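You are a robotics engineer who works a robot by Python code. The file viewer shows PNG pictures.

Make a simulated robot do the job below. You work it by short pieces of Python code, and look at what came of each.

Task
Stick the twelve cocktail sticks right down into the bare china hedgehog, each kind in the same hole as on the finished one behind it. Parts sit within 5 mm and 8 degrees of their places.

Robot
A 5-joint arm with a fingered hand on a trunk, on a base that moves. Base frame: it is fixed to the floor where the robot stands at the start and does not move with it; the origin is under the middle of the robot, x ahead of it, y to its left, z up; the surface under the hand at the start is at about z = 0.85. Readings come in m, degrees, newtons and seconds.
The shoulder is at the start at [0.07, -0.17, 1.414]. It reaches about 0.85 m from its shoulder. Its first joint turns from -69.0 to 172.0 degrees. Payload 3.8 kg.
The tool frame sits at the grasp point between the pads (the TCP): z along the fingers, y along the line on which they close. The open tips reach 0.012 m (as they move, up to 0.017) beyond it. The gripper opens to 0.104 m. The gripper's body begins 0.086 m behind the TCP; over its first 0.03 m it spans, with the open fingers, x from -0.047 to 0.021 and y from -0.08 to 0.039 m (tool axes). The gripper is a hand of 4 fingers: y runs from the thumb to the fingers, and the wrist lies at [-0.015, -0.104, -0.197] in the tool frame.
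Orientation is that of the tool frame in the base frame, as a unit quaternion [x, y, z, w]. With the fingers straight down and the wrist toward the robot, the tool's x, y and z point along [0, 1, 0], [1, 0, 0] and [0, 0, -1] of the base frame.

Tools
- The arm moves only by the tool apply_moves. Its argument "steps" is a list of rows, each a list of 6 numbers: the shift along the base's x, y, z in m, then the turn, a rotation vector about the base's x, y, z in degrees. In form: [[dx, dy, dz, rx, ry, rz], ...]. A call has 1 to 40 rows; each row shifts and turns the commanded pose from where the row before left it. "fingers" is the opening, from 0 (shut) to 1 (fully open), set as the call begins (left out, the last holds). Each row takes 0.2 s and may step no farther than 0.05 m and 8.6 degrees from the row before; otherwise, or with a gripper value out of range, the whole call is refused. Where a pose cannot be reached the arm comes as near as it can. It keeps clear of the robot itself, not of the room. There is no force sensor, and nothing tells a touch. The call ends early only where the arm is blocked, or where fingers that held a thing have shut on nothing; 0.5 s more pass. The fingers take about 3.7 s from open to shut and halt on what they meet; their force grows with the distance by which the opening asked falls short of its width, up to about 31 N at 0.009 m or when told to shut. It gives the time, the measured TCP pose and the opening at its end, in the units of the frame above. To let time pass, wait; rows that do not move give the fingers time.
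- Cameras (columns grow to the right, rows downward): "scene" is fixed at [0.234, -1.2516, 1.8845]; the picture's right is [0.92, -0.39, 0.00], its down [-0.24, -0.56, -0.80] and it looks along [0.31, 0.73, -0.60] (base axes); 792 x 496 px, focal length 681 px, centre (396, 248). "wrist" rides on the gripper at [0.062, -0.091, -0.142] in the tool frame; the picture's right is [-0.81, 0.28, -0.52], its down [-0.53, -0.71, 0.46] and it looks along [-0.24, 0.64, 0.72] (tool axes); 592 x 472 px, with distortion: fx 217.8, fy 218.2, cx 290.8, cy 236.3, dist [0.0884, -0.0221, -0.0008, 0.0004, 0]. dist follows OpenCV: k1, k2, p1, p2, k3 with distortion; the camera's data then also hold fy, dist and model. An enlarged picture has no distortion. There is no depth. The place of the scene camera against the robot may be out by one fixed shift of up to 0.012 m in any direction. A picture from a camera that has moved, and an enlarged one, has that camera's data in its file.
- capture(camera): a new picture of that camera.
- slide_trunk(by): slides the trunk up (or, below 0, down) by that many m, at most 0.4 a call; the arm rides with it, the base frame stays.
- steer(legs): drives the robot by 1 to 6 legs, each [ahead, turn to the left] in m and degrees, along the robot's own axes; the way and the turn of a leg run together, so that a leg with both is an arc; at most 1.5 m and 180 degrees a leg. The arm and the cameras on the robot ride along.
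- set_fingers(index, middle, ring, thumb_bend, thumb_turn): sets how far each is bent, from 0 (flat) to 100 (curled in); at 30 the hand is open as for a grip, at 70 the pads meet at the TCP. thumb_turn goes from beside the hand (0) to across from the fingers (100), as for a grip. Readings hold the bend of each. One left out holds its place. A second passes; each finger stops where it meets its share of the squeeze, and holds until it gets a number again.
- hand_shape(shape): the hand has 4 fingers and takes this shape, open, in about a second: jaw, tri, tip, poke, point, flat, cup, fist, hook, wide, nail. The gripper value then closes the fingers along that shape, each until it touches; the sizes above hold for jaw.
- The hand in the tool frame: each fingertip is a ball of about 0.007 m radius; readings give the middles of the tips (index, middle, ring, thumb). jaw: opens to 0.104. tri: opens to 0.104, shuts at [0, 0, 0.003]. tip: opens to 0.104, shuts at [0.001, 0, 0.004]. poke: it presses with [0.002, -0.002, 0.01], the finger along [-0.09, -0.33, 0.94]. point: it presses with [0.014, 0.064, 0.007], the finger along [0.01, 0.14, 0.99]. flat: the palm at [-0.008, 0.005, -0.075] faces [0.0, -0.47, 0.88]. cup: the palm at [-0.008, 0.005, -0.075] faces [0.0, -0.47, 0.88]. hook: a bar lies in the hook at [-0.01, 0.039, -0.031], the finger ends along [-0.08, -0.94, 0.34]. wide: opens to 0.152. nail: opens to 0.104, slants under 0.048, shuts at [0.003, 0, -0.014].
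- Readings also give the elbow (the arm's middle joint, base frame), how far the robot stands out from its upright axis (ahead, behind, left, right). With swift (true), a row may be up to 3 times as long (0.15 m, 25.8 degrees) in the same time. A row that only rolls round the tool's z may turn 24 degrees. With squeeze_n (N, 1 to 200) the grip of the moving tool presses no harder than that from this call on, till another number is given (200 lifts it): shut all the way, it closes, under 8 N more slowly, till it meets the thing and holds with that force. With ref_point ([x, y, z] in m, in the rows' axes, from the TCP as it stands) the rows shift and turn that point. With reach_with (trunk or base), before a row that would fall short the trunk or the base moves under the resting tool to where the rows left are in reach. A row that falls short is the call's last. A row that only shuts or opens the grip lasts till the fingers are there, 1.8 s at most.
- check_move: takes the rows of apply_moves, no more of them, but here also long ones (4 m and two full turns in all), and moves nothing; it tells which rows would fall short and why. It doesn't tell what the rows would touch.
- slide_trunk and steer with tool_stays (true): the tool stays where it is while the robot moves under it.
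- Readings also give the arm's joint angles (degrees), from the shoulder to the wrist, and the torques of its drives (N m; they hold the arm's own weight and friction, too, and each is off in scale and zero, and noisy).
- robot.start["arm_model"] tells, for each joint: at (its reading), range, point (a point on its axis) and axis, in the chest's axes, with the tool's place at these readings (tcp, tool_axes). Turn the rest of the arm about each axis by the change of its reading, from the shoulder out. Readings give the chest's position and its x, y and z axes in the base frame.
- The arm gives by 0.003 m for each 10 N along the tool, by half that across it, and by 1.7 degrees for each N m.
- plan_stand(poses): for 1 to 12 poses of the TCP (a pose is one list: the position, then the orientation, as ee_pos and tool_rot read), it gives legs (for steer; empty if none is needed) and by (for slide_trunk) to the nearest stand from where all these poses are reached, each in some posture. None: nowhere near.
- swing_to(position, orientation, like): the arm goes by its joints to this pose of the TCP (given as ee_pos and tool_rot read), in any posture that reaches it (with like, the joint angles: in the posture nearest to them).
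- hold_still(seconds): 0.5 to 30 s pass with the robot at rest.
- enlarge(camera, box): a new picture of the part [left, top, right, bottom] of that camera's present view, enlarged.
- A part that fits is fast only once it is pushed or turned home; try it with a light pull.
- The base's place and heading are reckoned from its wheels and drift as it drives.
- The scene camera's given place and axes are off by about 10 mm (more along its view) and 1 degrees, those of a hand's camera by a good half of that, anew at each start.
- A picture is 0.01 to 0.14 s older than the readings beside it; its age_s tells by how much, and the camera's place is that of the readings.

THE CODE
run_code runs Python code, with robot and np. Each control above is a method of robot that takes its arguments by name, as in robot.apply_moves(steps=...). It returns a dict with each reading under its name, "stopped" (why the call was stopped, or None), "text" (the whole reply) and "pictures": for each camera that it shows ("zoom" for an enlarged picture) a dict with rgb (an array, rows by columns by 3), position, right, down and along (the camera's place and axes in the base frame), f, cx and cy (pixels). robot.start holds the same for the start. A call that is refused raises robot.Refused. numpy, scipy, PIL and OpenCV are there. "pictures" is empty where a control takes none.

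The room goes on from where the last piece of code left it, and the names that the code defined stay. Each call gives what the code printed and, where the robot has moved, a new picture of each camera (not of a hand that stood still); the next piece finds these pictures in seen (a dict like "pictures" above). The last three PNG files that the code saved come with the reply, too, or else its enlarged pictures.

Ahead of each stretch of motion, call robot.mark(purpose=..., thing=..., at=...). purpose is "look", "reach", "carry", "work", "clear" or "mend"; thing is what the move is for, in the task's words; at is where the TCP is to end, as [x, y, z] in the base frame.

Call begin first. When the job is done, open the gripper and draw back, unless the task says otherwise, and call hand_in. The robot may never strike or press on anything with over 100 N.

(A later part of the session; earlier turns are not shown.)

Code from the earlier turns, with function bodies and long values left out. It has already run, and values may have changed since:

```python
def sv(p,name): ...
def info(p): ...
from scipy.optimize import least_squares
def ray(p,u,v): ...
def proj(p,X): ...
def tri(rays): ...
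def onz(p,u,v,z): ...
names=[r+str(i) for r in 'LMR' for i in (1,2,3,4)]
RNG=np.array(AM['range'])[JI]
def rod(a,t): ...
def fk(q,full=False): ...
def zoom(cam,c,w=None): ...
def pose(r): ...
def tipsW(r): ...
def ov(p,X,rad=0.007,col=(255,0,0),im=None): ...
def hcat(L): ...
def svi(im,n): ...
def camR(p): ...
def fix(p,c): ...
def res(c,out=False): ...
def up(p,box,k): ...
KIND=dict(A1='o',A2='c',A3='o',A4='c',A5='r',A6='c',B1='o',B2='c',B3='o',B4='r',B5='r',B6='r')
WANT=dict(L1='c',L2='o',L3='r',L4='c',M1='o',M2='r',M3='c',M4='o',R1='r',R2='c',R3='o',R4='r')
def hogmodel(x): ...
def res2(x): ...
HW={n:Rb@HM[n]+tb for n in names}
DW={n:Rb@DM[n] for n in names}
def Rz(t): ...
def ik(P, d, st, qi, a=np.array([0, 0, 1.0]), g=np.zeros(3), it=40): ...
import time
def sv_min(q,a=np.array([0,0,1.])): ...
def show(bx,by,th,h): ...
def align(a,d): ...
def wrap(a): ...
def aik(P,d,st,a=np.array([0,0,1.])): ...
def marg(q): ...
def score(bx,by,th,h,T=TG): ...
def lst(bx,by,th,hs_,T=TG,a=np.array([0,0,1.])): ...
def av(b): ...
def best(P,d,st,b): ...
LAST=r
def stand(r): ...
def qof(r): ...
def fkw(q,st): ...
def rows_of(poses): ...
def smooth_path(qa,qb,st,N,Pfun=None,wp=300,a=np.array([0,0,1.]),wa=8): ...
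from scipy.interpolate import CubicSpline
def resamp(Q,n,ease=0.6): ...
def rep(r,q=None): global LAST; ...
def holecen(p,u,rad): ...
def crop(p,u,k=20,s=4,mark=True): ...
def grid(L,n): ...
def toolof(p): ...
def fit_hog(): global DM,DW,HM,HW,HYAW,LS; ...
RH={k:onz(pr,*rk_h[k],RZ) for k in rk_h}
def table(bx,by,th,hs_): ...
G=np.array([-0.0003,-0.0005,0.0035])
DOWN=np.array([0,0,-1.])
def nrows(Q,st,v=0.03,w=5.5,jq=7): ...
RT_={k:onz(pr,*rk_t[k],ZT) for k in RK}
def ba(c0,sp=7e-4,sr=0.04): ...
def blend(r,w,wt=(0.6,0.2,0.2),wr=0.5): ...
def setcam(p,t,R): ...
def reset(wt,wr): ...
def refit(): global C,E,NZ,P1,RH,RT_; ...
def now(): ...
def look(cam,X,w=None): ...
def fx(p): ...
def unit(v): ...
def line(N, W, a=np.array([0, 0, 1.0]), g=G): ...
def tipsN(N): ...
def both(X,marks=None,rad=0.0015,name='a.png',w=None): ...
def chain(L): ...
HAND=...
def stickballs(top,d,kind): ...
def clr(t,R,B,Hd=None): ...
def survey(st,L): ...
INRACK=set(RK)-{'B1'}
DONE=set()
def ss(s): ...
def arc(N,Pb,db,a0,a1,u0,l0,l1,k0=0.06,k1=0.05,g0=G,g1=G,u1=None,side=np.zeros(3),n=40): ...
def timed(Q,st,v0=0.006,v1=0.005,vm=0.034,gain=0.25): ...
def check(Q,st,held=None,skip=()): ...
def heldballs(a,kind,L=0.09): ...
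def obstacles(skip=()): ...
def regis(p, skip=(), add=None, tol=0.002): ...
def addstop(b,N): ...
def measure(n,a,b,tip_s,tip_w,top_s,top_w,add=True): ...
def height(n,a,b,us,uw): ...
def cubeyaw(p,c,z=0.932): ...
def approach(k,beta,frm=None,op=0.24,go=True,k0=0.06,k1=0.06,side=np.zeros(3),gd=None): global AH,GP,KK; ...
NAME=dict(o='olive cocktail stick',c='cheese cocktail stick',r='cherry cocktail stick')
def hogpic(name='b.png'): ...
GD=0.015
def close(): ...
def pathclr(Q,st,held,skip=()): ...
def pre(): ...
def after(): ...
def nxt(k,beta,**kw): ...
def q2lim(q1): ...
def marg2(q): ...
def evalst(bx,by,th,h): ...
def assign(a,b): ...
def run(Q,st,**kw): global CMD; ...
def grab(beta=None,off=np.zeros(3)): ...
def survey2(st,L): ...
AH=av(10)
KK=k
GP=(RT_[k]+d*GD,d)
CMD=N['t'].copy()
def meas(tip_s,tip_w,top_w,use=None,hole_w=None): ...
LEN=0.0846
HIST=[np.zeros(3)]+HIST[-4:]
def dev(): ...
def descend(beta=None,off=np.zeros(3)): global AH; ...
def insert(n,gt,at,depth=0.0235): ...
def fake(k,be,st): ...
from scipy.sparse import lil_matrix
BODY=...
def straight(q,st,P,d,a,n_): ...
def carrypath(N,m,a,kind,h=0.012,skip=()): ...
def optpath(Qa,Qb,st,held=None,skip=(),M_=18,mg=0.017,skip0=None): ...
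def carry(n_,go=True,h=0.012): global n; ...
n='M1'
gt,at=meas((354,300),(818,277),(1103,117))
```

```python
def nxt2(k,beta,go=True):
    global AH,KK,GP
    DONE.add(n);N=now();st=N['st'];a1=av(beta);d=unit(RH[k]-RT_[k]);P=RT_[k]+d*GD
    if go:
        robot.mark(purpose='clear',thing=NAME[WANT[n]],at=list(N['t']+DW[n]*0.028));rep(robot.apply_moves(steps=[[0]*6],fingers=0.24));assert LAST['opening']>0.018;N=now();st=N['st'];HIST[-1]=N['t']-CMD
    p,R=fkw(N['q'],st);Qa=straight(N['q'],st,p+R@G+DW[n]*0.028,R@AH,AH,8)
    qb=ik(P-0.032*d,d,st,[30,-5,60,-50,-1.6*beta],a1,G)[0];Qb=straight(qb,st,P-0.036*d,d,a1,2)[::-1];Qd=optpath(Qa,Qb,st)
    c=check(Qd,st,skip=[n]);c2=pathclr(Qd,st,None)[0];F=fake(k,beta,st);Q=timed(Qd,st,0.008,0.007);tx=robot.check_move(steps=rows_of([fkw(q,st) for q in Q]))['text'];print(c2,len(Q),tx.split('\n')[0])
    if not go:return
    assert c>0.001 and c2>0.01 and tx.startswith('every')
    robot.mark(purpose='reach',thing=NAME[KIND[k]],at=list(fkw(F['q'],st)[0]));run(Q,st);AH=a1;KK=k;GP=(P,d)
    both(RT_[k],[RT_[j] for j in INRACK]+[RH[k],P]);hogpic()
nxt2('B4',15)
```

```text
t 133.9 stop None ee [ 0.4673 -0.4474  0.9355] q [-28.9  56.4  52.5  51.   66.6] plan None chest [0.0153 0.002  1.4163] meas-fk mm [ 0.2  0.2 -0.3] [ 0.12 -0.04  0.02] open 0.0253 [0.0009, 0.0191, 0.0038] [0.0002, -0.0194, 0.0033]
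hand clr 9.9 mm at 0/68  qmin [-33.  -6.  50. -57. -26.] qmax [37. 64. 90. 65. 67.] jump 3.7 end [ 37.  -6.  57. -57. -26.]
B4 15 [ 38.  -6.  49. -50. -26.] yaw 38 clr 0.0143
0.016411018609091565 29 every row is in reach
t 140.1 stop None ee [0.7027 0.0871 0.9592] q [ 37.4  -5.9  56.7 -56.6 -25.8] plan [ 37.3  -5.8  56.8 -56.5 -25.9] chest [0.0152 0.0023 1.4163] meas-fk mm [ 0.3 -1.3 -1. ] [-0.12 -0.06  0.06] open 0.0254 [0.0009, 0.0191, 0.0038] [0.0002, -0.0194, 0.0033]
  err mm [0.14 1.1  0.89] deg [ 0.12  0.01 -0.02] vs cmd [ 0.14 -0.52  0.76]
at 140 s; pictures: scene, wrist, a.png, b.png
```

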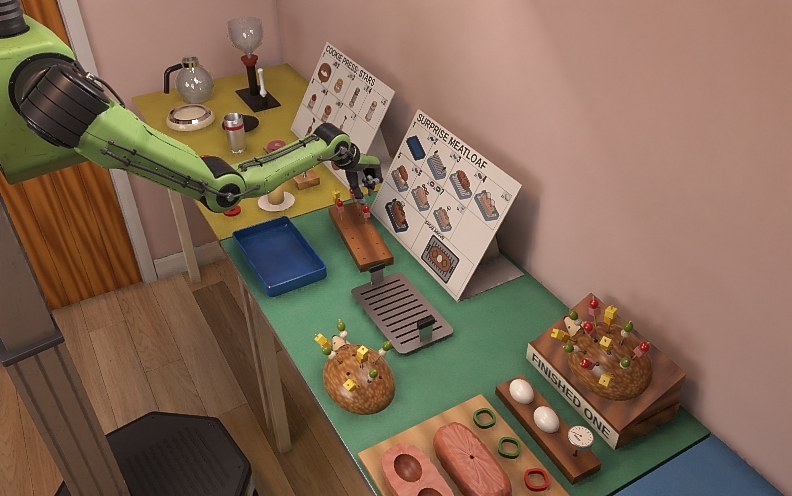

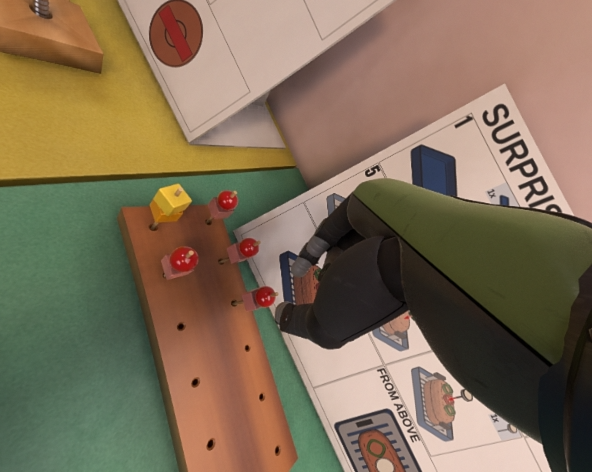

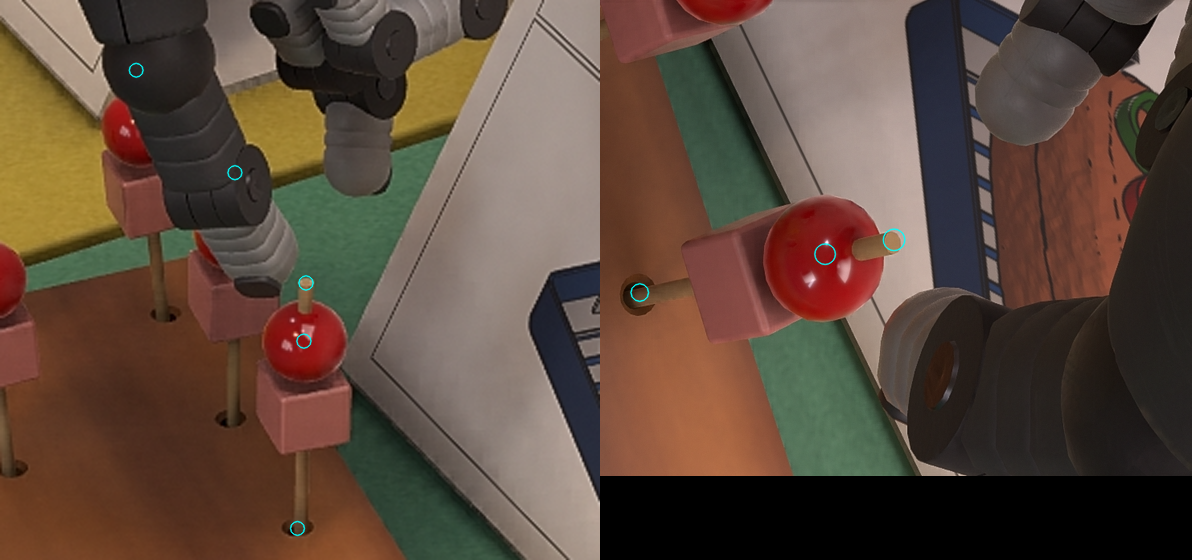

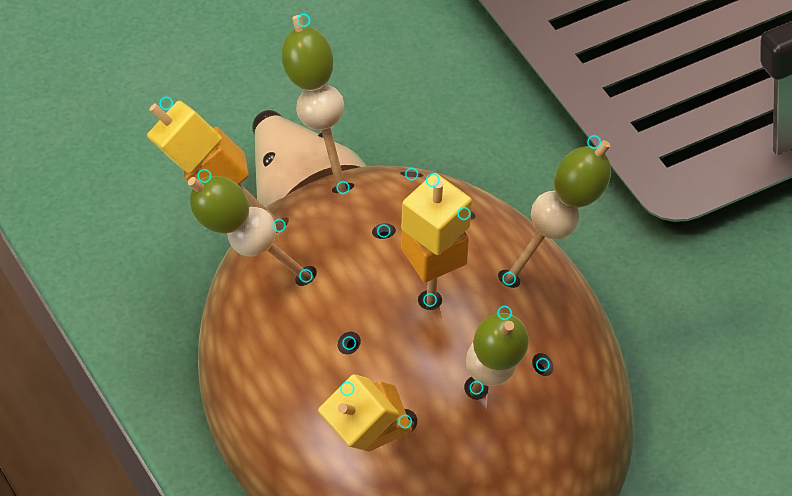

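```python
if grab():
    NG=now();ag,bg=both(RT_[KK]+DOWN*0.025,[RT_[KK],RH[KK]],name='c.png');carry('M2',go=False)
```

```text
hand clr 14.4 mm at 5/6  qmin [ 37.  -6.  49. -57. -26.] qmax [ 38.  -6.  57. -50. -26.] jump 1.9 end [ 38.  -6.  49. -50. -26.]
t 141.5 stop None ee [0.6996 0.0877 0.9251] q [ 37.7  -5.8  49.5 -49.6 -25.7] plan [ 37.8  -5.8  49.5 -49.8 -25.8] chest [0.0152 0.0023 1.4163] meas-fk mm [-0.9 -1.6 -2.3] [-0.05  0.12 -0.08] open 0.0254 [0.0009, 0.0191, 0.0038] [0.0002, -0.0194, 0.0033]
  err mm [-0.7   0.56 -0.75] deg [ 0.1  -0.07 -0.  ] vs cmd [-0.55  0.04  0.01]
item in tool - G [-1. -0. -0.] yaw 39
t 142.8 stop None ee [0.6993 0.088  0.9251] q [ 37.7  -5.8  49.6 -49.7 -25.7] plan None chest [0.0152 0.0023 1.4163] meas-fk mm [-1.3 -1.3 -2.8] [-0.1   0.29  0.06] open 0.0169 [0.0006, 0.0129, 0.0039] [0.0, -0.0142, 0.002]
at 143 s; pictures: scene, wrist
```

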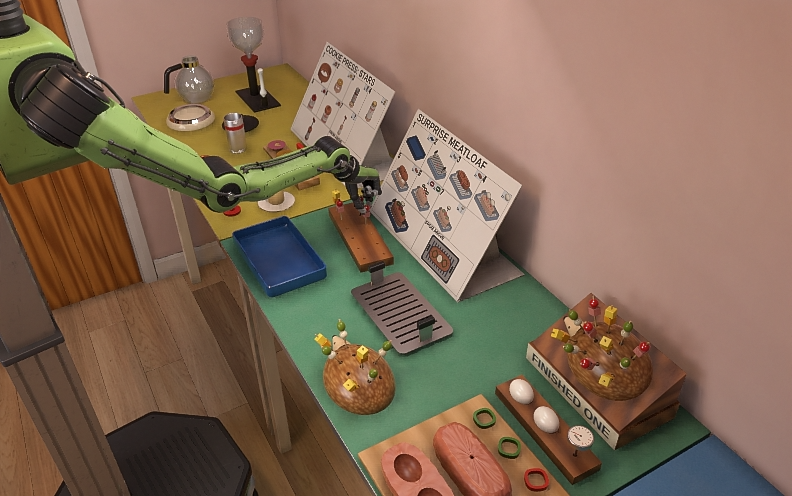

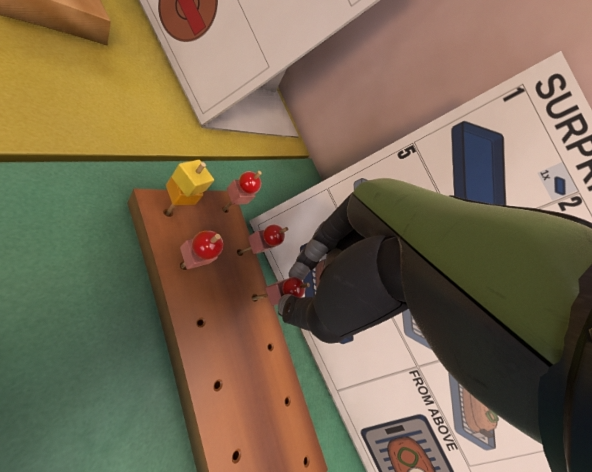

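```python
def grab(beta=None,off=np.zeros(3)):
    e=descend(beta,off);ax=e@AH;la=e-ax*AH
    if abs(la[0])<0.0015 and abs(ax)<(0.0016 if KIND[KK]=='r' else 0.0025) and abs(e[1])<0.002: close();return 0.009<LAST['opening']<0.0185
    print('NOT CLOSED');both(RT_[KK]+DOWN*0.025,[RT_[KK],RH[KK]]);return False
ag,bg=both(RT_[KK]+DOWN*0.025,[RT_[KK],RH[KK]],name='c.png');carry('M2',go=False)
```

```text
hand clr 13.4 mm at 0/68 stick clr 20.8 at 59 qmin [-12.  -6.  50. -91. -26.] qmax [ 38.  45. 115. -50.  49.] jump 1.8 end [-12.  45. 113. -85.  49.]
tip path [[0.697, 0.092, 0.854], [0.697, 0.092, 0.877], [0.693, 0.079, 0.901], [0.68, 0.041, 0.918], [0.662, -0.007, 0.93], [0.642, -0.06, 0.939], [0.62, -0.118, 0.946], [0.596, -0.178, 0.949], [0.571, -0.238, 0.949], [0.545, -0.294, 0.947], [0.52, -0.338, 0.939], [0.505, -0.358, 0.923]]
0.020806114128071658 0.041094505630518155 24 every row is in reach
at 143 s; pictures: scene, wrist, c.png
```

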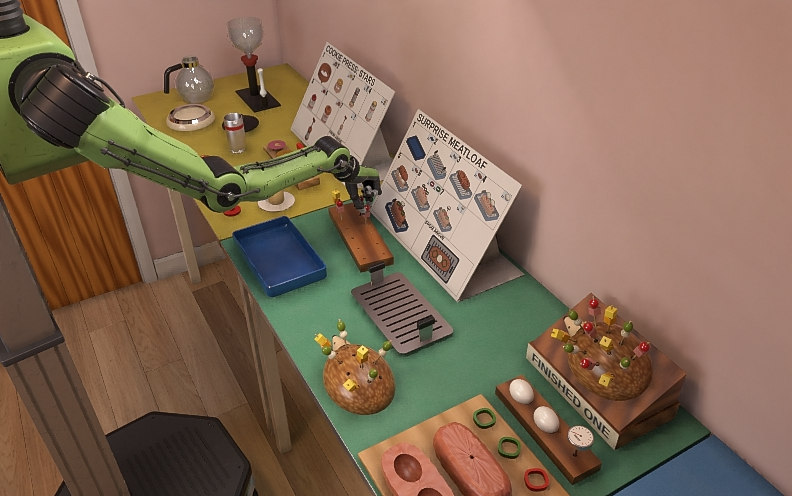

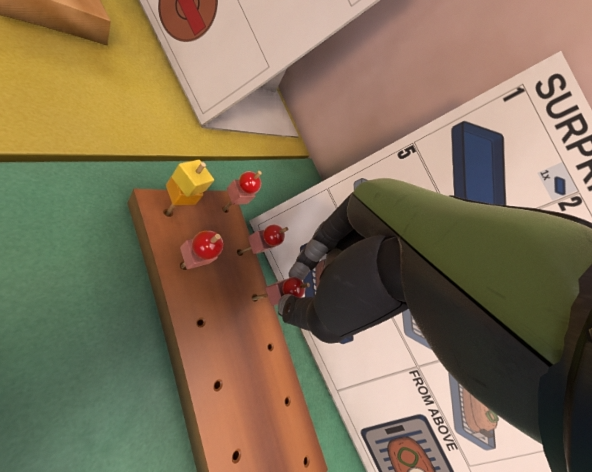

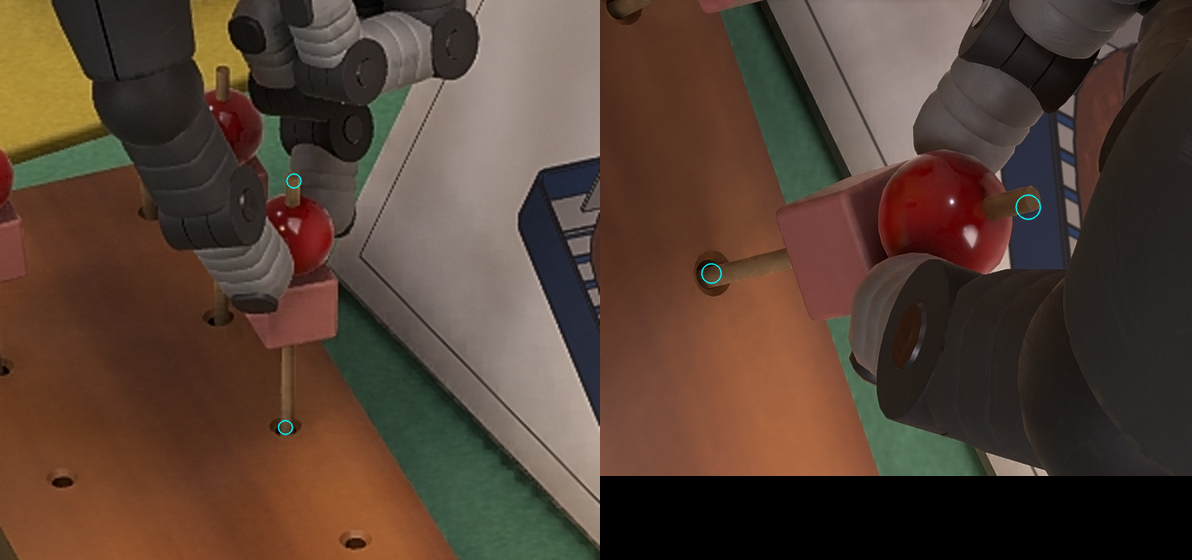

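```python
a,b=carry('M2')
```

```text
hand clr 13.4 mm at 0/68 stick clr 20.8 at 59 qmin [-12.  -6.  50. -91. -26.] qmax [ 38.  45. 115. -50.  49.] jump 1.8 end [-12.  45. 113. -85.  49.]
tip path [[0.697, 0.092, 0.854], [0.697, 0.092, 0.877], [0.693, 0.079, 0.901], [0.68, 0.041, 0.918], [0.662, -0.007, 0.93], [0.642, -0.06, 0.939], [0.62, -0.118, 0.946], [0.596, -0.178, 0.949], [0.571, -0.238, 0.949], [0.545, -0.294, 0.947], [0.52, -0.338, 0.939], [0.505, -0.358, 0.923]]
0.020806114128071658 0.041094505630518155 24 every row is in reach
t 147.9 stop None ee [ 0.5048 -0.3508  0.9916] q [-12.2  45.1 112.9 -85.   48.5] plan [-12.4  45.2 113.5 -85.4  48.6] chest [0.0152 0.0021 1.4163] meas-fk mm [-0.5 -0.7 -0.9] [ 0.16 -0.04 -0.07] open 0.0156 [0.0007, 0.0141, 0.0027] [0.0008, -0.0139, 0.0035]
  err mm [ 1.68 -1.22 -1.03] deg [ 0.06 -0.03 -0.07] vs cmd [ 1.08 -1.09 -0.72]
expected tip [328. 417.] [791. 253.]
at 148 s; pictures: scene, wrist, a.png
```

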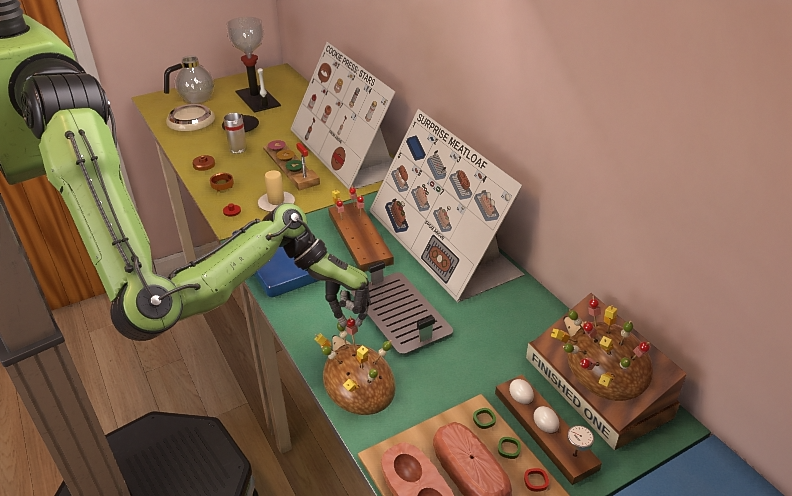

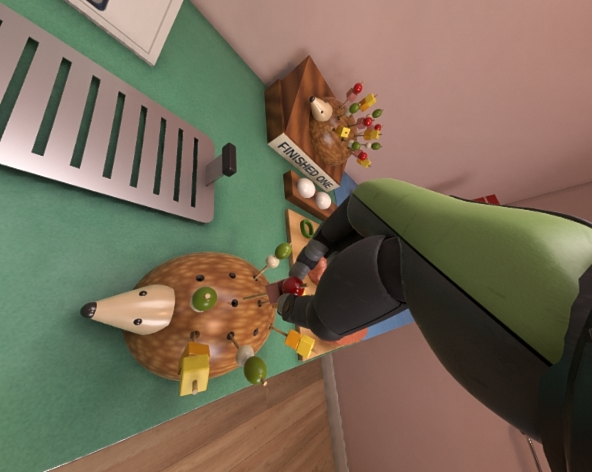

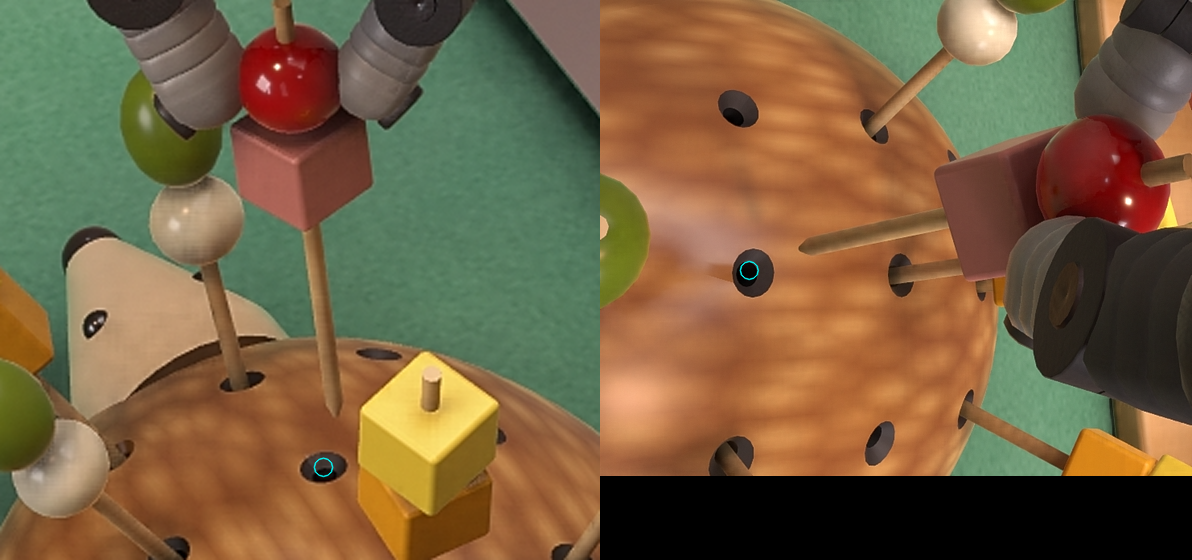

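```python
def meas2(tip_s,tip_w,c_s,c_w,use=None):
    N=now();qa=fx(a);use=use or [n];qb=regis(b,skip=[m for m in names if m not in use])
    tip,e=tri([ray(qa,*tip_s),ray(qb,tip_w[0]-600,tip_w[1])]);c,e2=tri([ray(qa,*c_s),ray(qb,c_w[0]-600,c_w[1])]);d=unit(tip-c);v=tip-HW[n];h=v@DW[n]
    print('gap',(np.linalg.norm(e[0])*2e3).round(2),(np.linalg.norm(e2[0])*2e3).round(2),'L',np.linalg.norm(tip-c),'height %.1f'%(h*1e3),'lat',((v-h*DW[n])*1e3).round(2),'ang %.2f'%np.degrees(np.arccos(-d@DW[n])),'centre',N['R'].T@(c-N['t']))
    assert np.linalg.norm(e[0])<4e-4 and np.linalg.norm(N['R'].T@(c-N['t'])-G)<0.005 and abs(np.linalg.norm(tip-c)-0.0694)<0.0015
    return N['R'].T@(tip-N['t']),N['R'].T@d
gt,at=meas2((335,417),(798,248),(290,78),(1103,181));insert(n,gt,at);a,b=after()
```

```text
reg 1 [0.62 0.38] spread [0.]
gap 0.17 0.57 L 0.06982992360010905 height 10.7 lat [ 2.77 -1.46  0.21] ang 0.22 centre [0.0006 0.001  0.0033]
hand clr 15.0 mm at 11/12  qmin [-16.  44. 109. -85.  44.] qmax [-12.  45. 113. -74.  48.] jump 1.8 end [-16.  44. 109. -74.  44.]
t 150.4 stop None ee [ 0.5027 -0.3535  0.9591] q [-16.1  44.6 109.2 -73.6  44.8] plan [-15.8  44.5 108.7 -73.6  44.4] chest [0.0151 0.0021 1.4163] meas-fk mm [ 0.3 -1.6  0.1] [-0.    0.08 -0.06] open 0.0156 [0.0007, 0.0141, 0.0027] [0.0008, -0.0139, 0.0035]
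  err mm [-1.28  1.24  0.84] deg [ 0.16 -0.23  0.08] vs cmd [-0.2   0.15  0.11]
tip depth if no slip 22.8 [3.16, 8.02, 0.1, 4.77, 0.17, 0.22, -0.02]
at 150 s; pictures: scene, wrist, a.png
```

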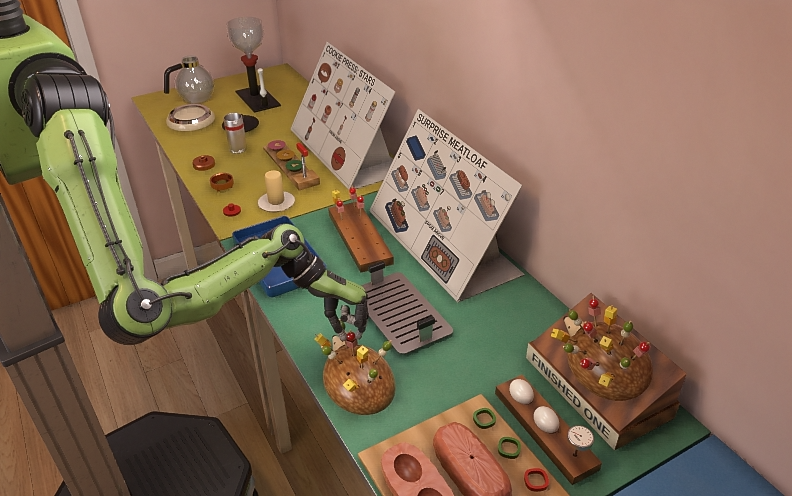

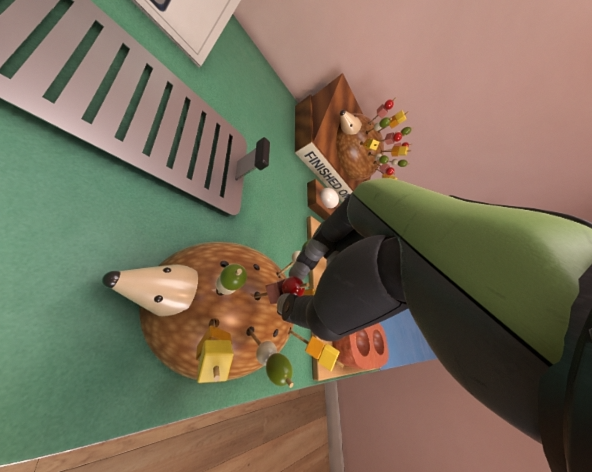

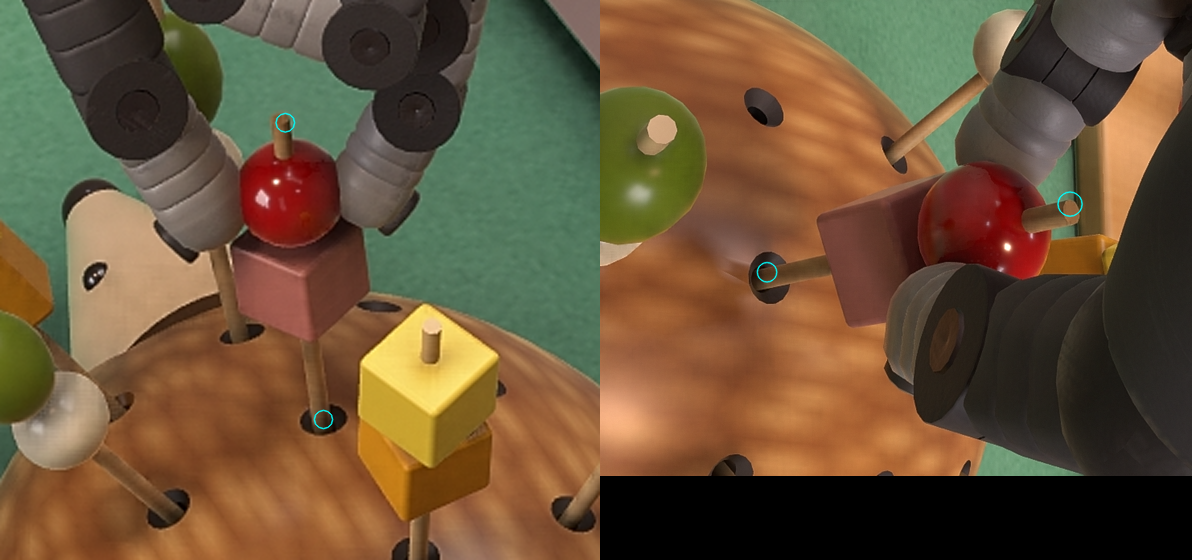

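```python
survey(stand(LAST),[('L3',0),('L3',-8),('R2',-10),('R1',0)]);nxt2('A5',0)
```

```text
L3 0 [-40.  65.  71.  43.  34.] [-54.  83.  73.  54.  12.] yaw 53 {}
L3 -8 [-38.  63.  69.  44.  50.] [-50.  78.  70.  55.  33.] yaw 38 {}
R2 -10 [ 13.  33.  81. -96.  55.] [  18.   34.   83. -101.   52.] yaw -55 {}
R1 0 [ 10.  29.  87. -90.  11.] [ 15.  28.  89. -96.   8.] yaw -12 {}
t 151.7 stop None ee [ 0.5026 -0.3538  0.9588] q [-16.1  44.6 109.2 -73.6  44.9] plan None chest [0.0152 0.0021 1.4163] meas-fk mm [ 0.2 -2.  -0.1] [-0.06  0.12  0.01] open 0.0249 [-0.0003, 0.0186, 0.0041] [-0.0003, -0.0199, 0.0025]
hand clr 14.6 mm at 0/68  qmin [-16. -11.  69. -92. -20.] qmax [ 30.  45. 115. -61.  49.] jump 1.7 end [ 30. -11.  69. -61. -20.]
A5 0 [ 30. -11.  62. -54. -19.] yaw 35 clr 0.0136
0.0158156753136401 23 every row is in reach
t 156.6 stop None ee [0.6444 0.1366 0.958 ] q [ 29.3 -11.1  68.9 -61.1 -20.1] plan [ 29.5 -11.1  68.6 -60.9 -19.7] chest [0.0153 0.0023 1.4163] meas-fk mm [-0.3  0.5 -0.6] [ 0.02 -0.02 -0.02] open 0.0256 [0.0, 0.0198, 0.004] [-0.0003, -0.0199, 0.0025]
  err mm [-0.98 -0.93 -0.55] deg [-0.22 -0.08  0.28] vs cmd [-1.18 -0.86 -0.62]
at 157 s; pictures: scene, wrist, a.png, b.png
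```

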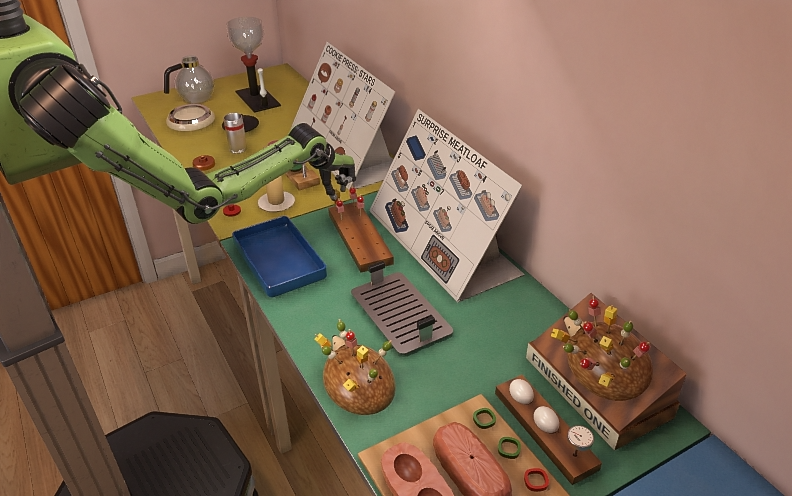

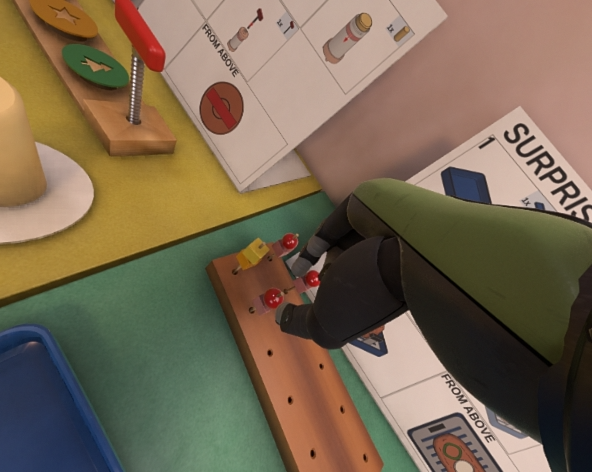

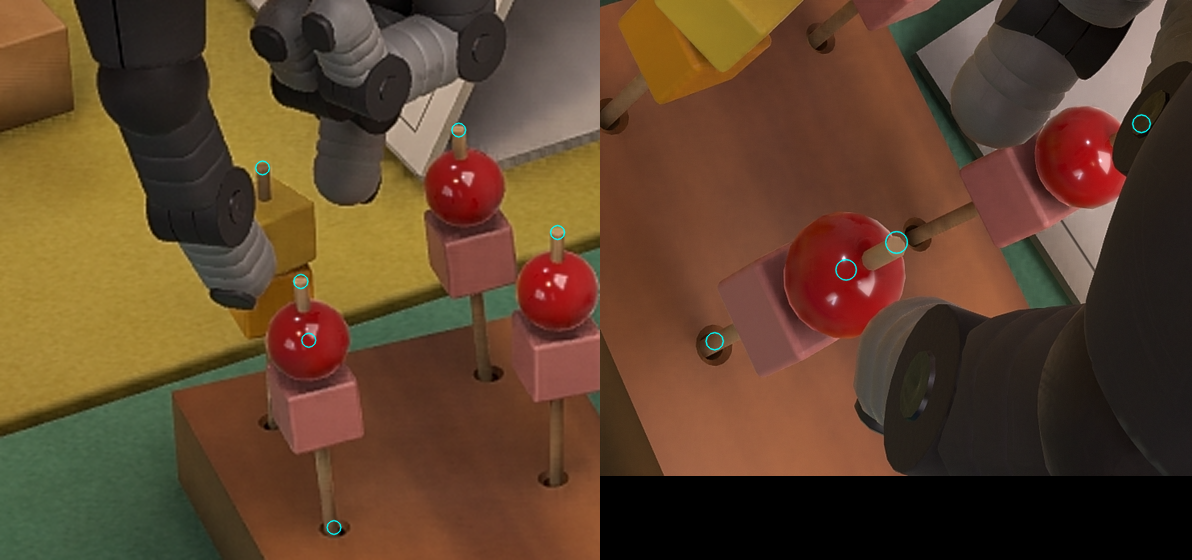

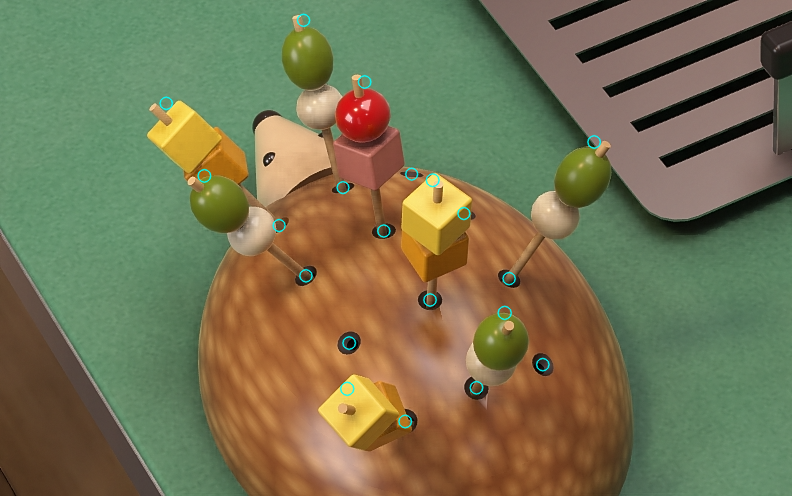

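```python
def pre():
    N=now();T=N['t']+N['R']@(G+AH*(LEN-GD));a,b=both(HW[n]+DW[n]*0.047,[HW[n]]);print('expected tip',proj(fx(a),T).round(0),(proj(fx(b),T)+[600,0]).round(0))
    return a,b
if grab(-5):
    NG=now();ag,bg=both(RT_[KK]+DOWN*0.025,[RT_[KK],RH[KK]],name='c.png');a,b=carry('L3')
```

```text
hand clr 17.6 mm at 5/6  qmin [ 29. -11.  63. -61. -20.] qmax [ 29. -10.  69. -54. -10.] jump 4.9 end [ 29. -10.  63. -54. -10.]
t 158.2 stop None ee [0.647  0.1367 0.9267] q [ 29.4 -10.1  62.3 -53.8  -9.7] plan [ 29.  -10.1  62.7 -53.9  -9.8] chest [0.0152 0.0024 1.4163] meas-fk mm [-1.2 -0.3 -1.5] [-0.04  0.04  0.09] open 0.0256 [0.0, 0.0198, 0.004] [-0.0003, -0.0199, 0.0025]
  err mm [1.76 1.03 0.9 ] deg [ 0.06  0.04 -0.01] vs cmd [0.57 0.17 0.29]
item in tool - G [-0.4 -1.4  0.6] yaw 28
t 160.2 stop None ee [0.6468 0.1366 0.9268] q [ 29.3 -10.1  62.4 -53.9  -9.7] plan None chest [0.0153 0.0023 1.4163] meas-fk mm [-0.8 -0.  -0.9] [-0.02 -0.06  0.09] open 0.016 [0.0008, 0.013, 0.0025] [-0.0003, -0.0133, 0.0024]
hand clr 17.6 mm at 0/68 stick clr 8.7 at 61 qmin [-51. -11.  62. -61. -10.] qmax [ 29.  83. 111.  59.  30.] jump 3.5 end [-49.  77.  71.  53.  30.]
tip path [[0.651, 0.136, 0.854], [0.651, 0.136, 0.877], [0.653, 0.117, 0.9], [0.65, 0.064, 0.917], [0.636, -0.004, 0.936], [0.613, -0.073, 0.957], [0.585, -0.128, 0.973], [0.554, -0.169, 0.981], [0.522, -0.21, 0.982], [0.493, -0.262, 0.975], [0.482, -0.343, 0.95], [0.473, -0.398, 0.916]]
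0.00866166511052167 0.05620416794461131 34 every row is in reach
Traceback (most recent call last):
  File "code69", line 6, in <module>
    NG=now();ag,bg=both(RT_[KK]+DOWN*0.025,[RT_[KK],RH[KK]],name='c.png');a,b=carry('L3')
                                                                              ~~~~~^^^^^^
  File "code60", line 24, in carry
    assert c>0.010 and cb>0.008 and tx.startswith('every')
           ^^^^^^^^^^^^^^^^^^^^^^^^^^^^^^^^^^^^^^^^^^^^^^^
AssertionError
at 160 s; pictures: scene, wrist, c.png
```

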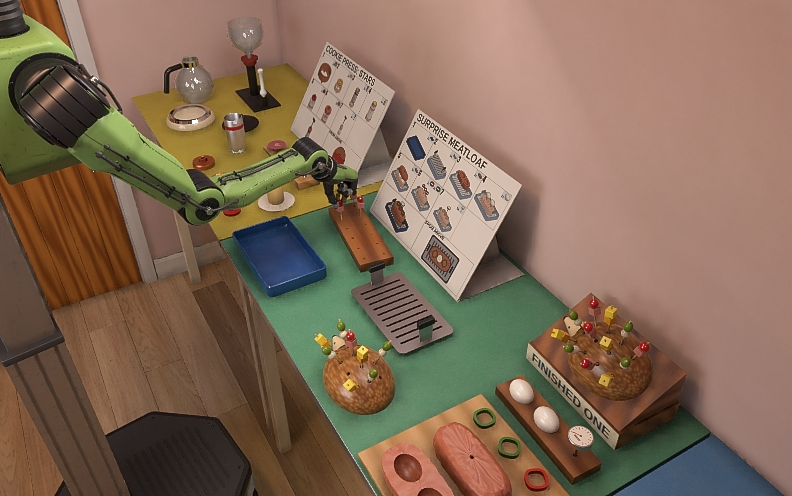

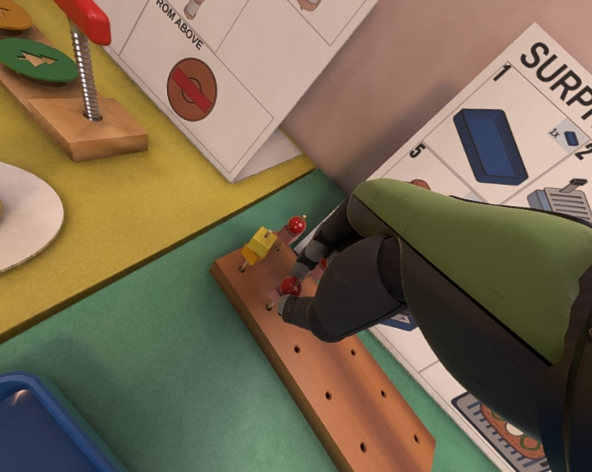

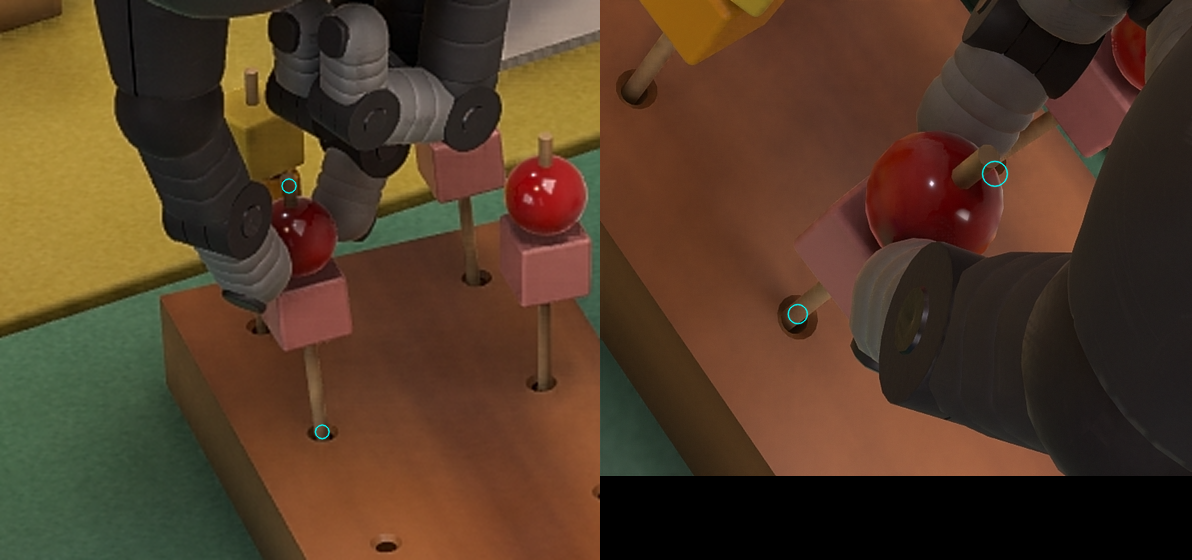

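```python
def optpath1(Qa,Qb,st,held,skip,bump,M_=18,mg=0.017):
    B=np.vstack([obstacles(skip),BODY]);qa,qb=Qa[-1],Qb[0];pa,Ra=fkw(qa,st);pb,Rb_=fkw(qb,st);Hd=HAND[::2] if held is None else np.vstack([HAND[::2],held])
    ga=qa-(Qa[-1]-Qa[-2])*0.018/np.linalg.norm(pa-fkw(Qa[-2],st)[0]);gb=qb+(Qb[1]-Qb[0])*0.012/np.linalg.norm(pb-fkw(Qb[1],st)[0])
    X0=[]
    for s in np.linspace(0,1,M_+2)[1:-1]:
        ql=qa+(qb-qa)*ss(s);Pd=pa+(pb-pa)*ss(s)+np.array(bump)*np.sin(np.pi*s)**0.5
        X0.append(np.clip(least_squares(lambda q:np.r_[(fkw(q,st)[0]-Pd)*1000,(q-ql)*np.array([.5,.5,.5,1,2])],ql).x,RNG[:,0]+4.1,RNG[:,1]-4.1))
    def f(x):
        Q=np.vstack([ga,qa,x.reshape(-1,5),qb,gb]);PR=[fkw(q,st) for q in Q];P=np.array([t+R@[0,0,0.03] for t,R in PR]);r=[]
        for i in range(1,M_+3):
            c=clr(PR[i][0],PR[i][1],B,Hd) if 1<i<M_+2 else 1;s=(i-1)/(M_+1);cm=clr((PR[i][0]+PR[i-1][0])/2,(PR[i][1]+PR[i-1][1])/2,B,Hd) if i>1 else 1
            m=mg-0.003+0.3*np.linalg.norm(P[i]-P[i-1]);mm=m if 2<i<M_+2 else 0.01
            r.append(np.r_[(Q[i+1]-2*Q[i]+Q[i-1])*1.5,(Q[i]-Q[i-1])*0.4,(P[i+1]-2*P[i]+P[i-1])*500,(P[i]-P[i-1])*200,max(0,m-c)*2500,max(0,mm-cm)*2500,max(0,0.97-PR[i][0][2])*300,max(0,q2lim(Q[i][0])+1.2-Q[i][1])*20,4*(PR[i][1][:,2]-unit(Ra[:,2]*(1-s)+Rb_[:,2]*s))])
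        return np.concatenate(r)
    sp=lil_matrix(((M_+2)*23,M_*5),dtype=int)
    for j in range(M_):sp[j*23:(j+3)*23,j*5:j*5+5]=1
    s=least_squares(f,np.ravel(X0),jac_sparsity=sp,bounds=(np.tile(RNG[:,0]+4,M_),np.tile(RNG[:,1]-4,M_)),max_nfev=80,ftol=1e-4)
    Q=np.vstack([ga,qa,s.x.reshape(-1,5),qb,gb]);cs=CubicSpline(np.arange(M_+4),Q)
    return s.cost,np.vstack([Qa,cs(np.linspace(1,M_+2,3*(M_+1)+1))[1:-1],Qb])
def optpath(Qa,Qb,st,held=None,skip=()):
    O=[]
    for bump in([(0,0,0.12)] if held is None else [(0,0,0.13),(-0.07,0,0.08),(0.06,0,0.08)]):
        cost,Qd=optpath1(Qa,Qb,st,held,skip,bump);c=pathclr(Qd,st,held,skip)[0];O.append((cost+1e5*max(0,0.014-c),Qd));print(' ',bump,round(cost),round(c,4))
    return min(O,key=lambda o:o[0])[1]
t=time.time();carry('L3',go=False);print(time.time()-t)
```

```text
(0, 0, 0.13) 1492 0.0153
  (-0.07, 0, 0.08) 1080 0.0212
  (0.06, 0, 0.08) 2206 0.0087
hand clr 17.6 mm at 0/68 stick clr 21.2 at 0 qmin [-57. -11.  62. -61. -10.] qmax [ 29.  83. 108.  55.  30.] jump 3.6 end [-49.  77.  71.  53.  30.]
tip path [[0.651, 0.136, 0.854], [0.651, 0.136, 0.877], [0.651, 0.119, 0.895], [0.643, 0.068, 0.9], [0.621, -0.002, 0.905], [0.586, -0.077, 0.913], [0.541, -0.144, 0.918], [0.491, -0.205, 0.915], [0.445, -0.268, 0.907], [0.427, -0.332, 0.905], [0.445, -0.383, 0.913], [0.473, -0.398, 0.916]]
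0.021184166549897045 0.027143197213685535 32 every row is in reach
21.462704181671143
at 160 s; pictures: scene, wrist
```

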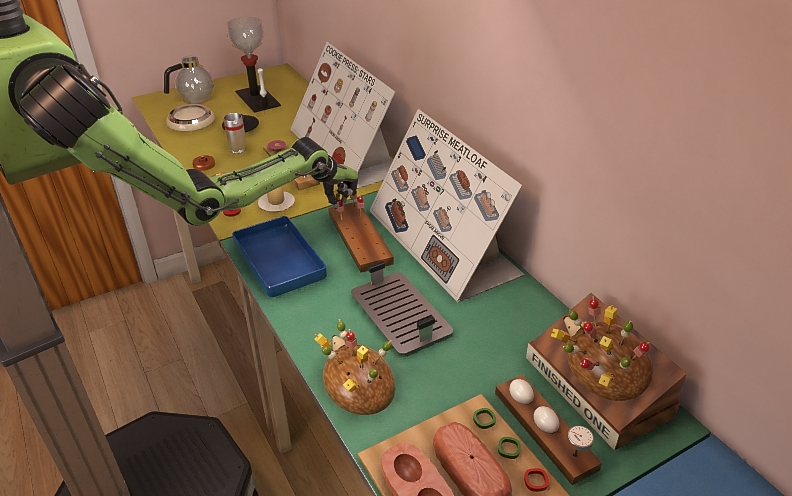

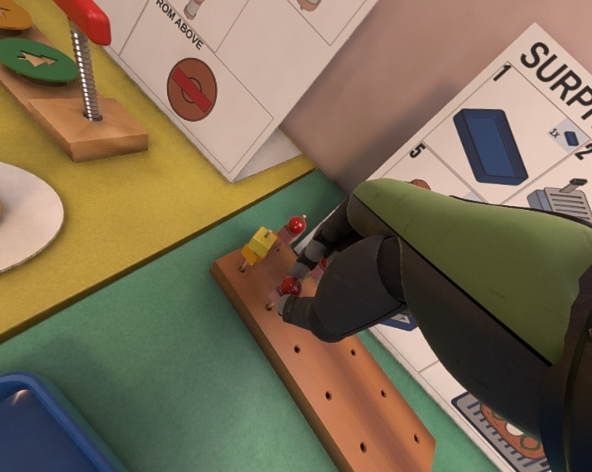

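```python
def lowest(Qd,st):return min(((HAND[:,:3]@R.T+t)[:,2]-HAND[:,3]).min() for t,R in[fkw(q,st) for q in Qd[9:]])
def carry(n_,go=True,h=0.012):
    global n;n=n_;N=now();held=heldballs(AH,KIND[KK],LEN);assert WANT[n]==KIND[KK]
    Qd=carrypath(N,n,AH,KIND[KK],h);check(Qd,N['st'],held);c=pathclr(Qd,N['st'],held)[0];cb=min(clr(*fkw(q,N['st']),BODY,held) for q in Qd[:-8]);Q=timed(Qd,N['st']);tx=robot.check_move(steps=rows_of([fkw(q,N['st']) for q in Q]))['text'];lo=lowest(Qd,N['st']);print(c,cb,lo,len(Q),tx.split('\n')[0])
    if not go:return
    assert c>0.012 and cb>0.008 and lo>0.915 and tx.startswith('every')
    robot.mark(purpose='carry',thing=NAME[KIND[KK]],at=list(HW[n]+DW[n]*0.051));run(Q,N['st']);return pre()
a,b=carry('L3')
```

```text
(0, 0, 0.13) 1492 0.0153
  (-0.07, 0, 0.08) 1080 0.0212
  (0.06, 0, 0.08) 2206 0.0087
hand clr 17.6 mm at 0/68 stick clr 21.2 at 0 qmin [-57. -11.  62. -61. -10.] qmax [ 29.  83. 108.  55.  30.] jump 3.6 end [-49.  77.  71.  53.  30.]
tip path [[0.651, 0.136, 0.854], [0.651, 0.136, 0.877], [0.651, 0.119, 0.895], [0.643, 0.068, 0.9], [0.621, -0.002, 0.905], [0.586, -0.077, 0.913], [0.541, -0.144, 0.918], [0.491, -0.205, 0.915], [0.445, -0.268, 0.907], [0.427, -0.332, 0.905], [0.445, -0.383, 0.913], [0.473, -0.398, 0.916]]
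0.021184166549897045 0.027143197213685535 0.9437787110103056 32 every row is in reach
t 166.9 stop None ee [ 0.4415 -0.4087  0.9766] q [-48.5  76.3  71.4  52.5  29.7] plan [-48.7  76.6  71.1  52.9  29.9] chest [0.0152 0.002  1.4162] meas-fk mm [-0.5 -1.1 -1.2] [ 0.06  0.06 -0.02] open 0.0157 [0.0008, 0.013, 0.0025] [0.0012, -0.014, 0.0038]
  err mm [ 0.1   1.31 -0.8 ] deg [ 0.13 -0.22 -0.16] vs cmd [ 0.18  1.23 -0.8 ]
expected tip [389. 361.] [809. 293.]
at 167 s; pictures: scene, wrist, a.png
```

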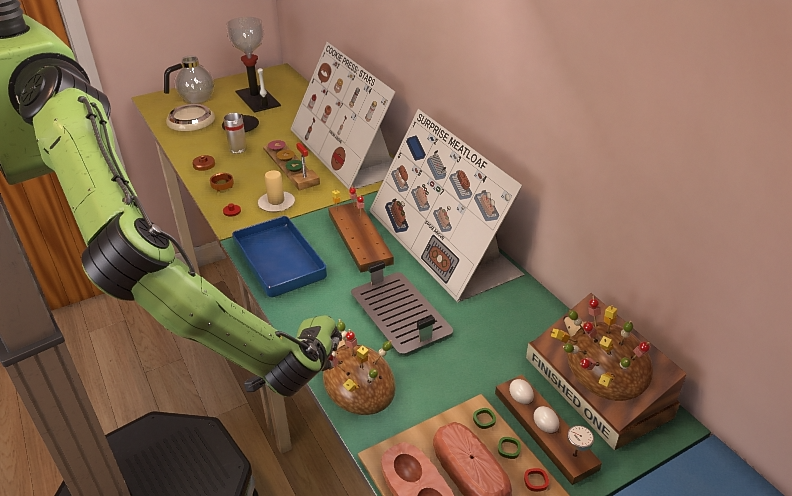

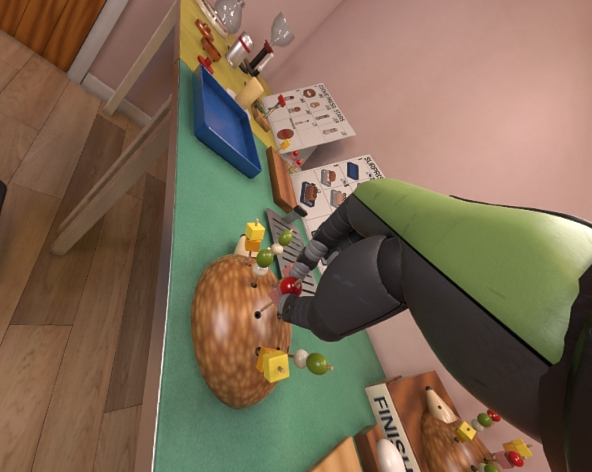

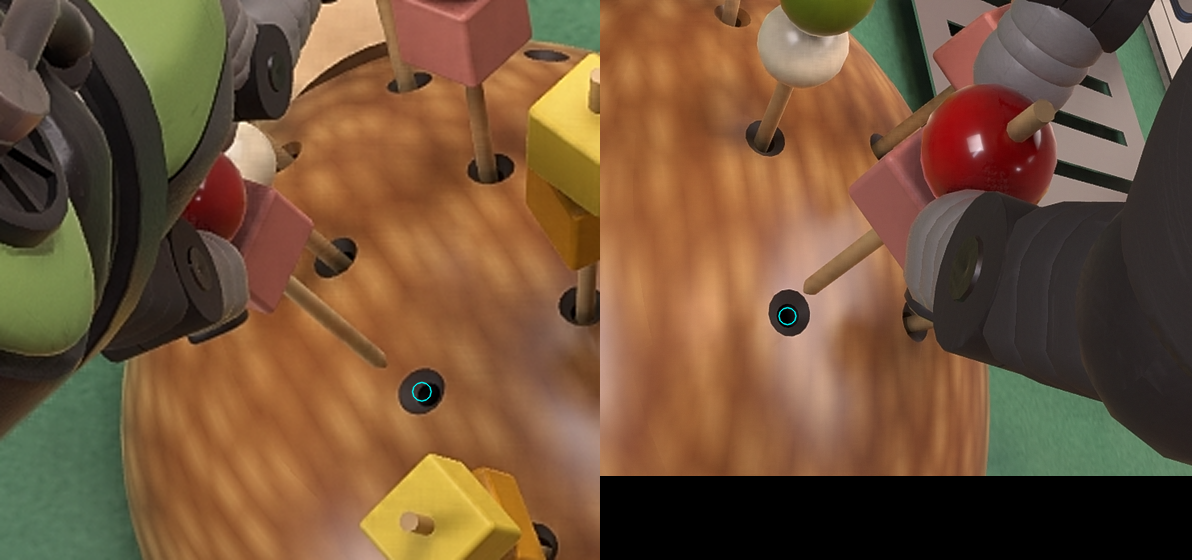

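```python
gt,at=meas((385,365),(806,291),(1044,111));insert(n,gt,at);a,b=after()
```

```text
reg 1 [ 0.39 -0.61] spread [0.]
gap 0.1 height 11.1 lat [-0.9   0.93 -0.3 ] ang 0.62 tool tip [-0.005  -0.0007  0.0729] centre [ 0.0016 -0.0004  0.0036]
hand clr 16.2 mm at 11/12  qmin [-48.  64.  69.  44.  30.] qmax [-39.  76.  71.  52.  44.] jump 2.0 end [-39.  64.  69.  44.  44.]
t 169.5 stop None ee [ 0.4575 -0.4054  0.9475] q [-39.4  64.5  69.5  44.2  44.5] plan [-39.2  64.1  69.5  44.   44.4] chest [0.0144 0.0013 1.4159] meas-fk mm [-0.9 -0.5 -1.3] [-0.05 -0.02 -0.07] open 0.0145 [-0.0003, 0.0141, 0.0035] [-0.0002, -0.0132, 0.0022]
  err mm [-0.27 -1.04  0.99] deg [-0.17  0.1   0.37] vs cmd [-0.09  0.19  0.18]
tip depth if no slip 22.7 [0.62, 9.35, 0.1, 1.01, 0.17, 0.32, -0.04]
at 169 s; pictures: scene, wrist, a.png
```

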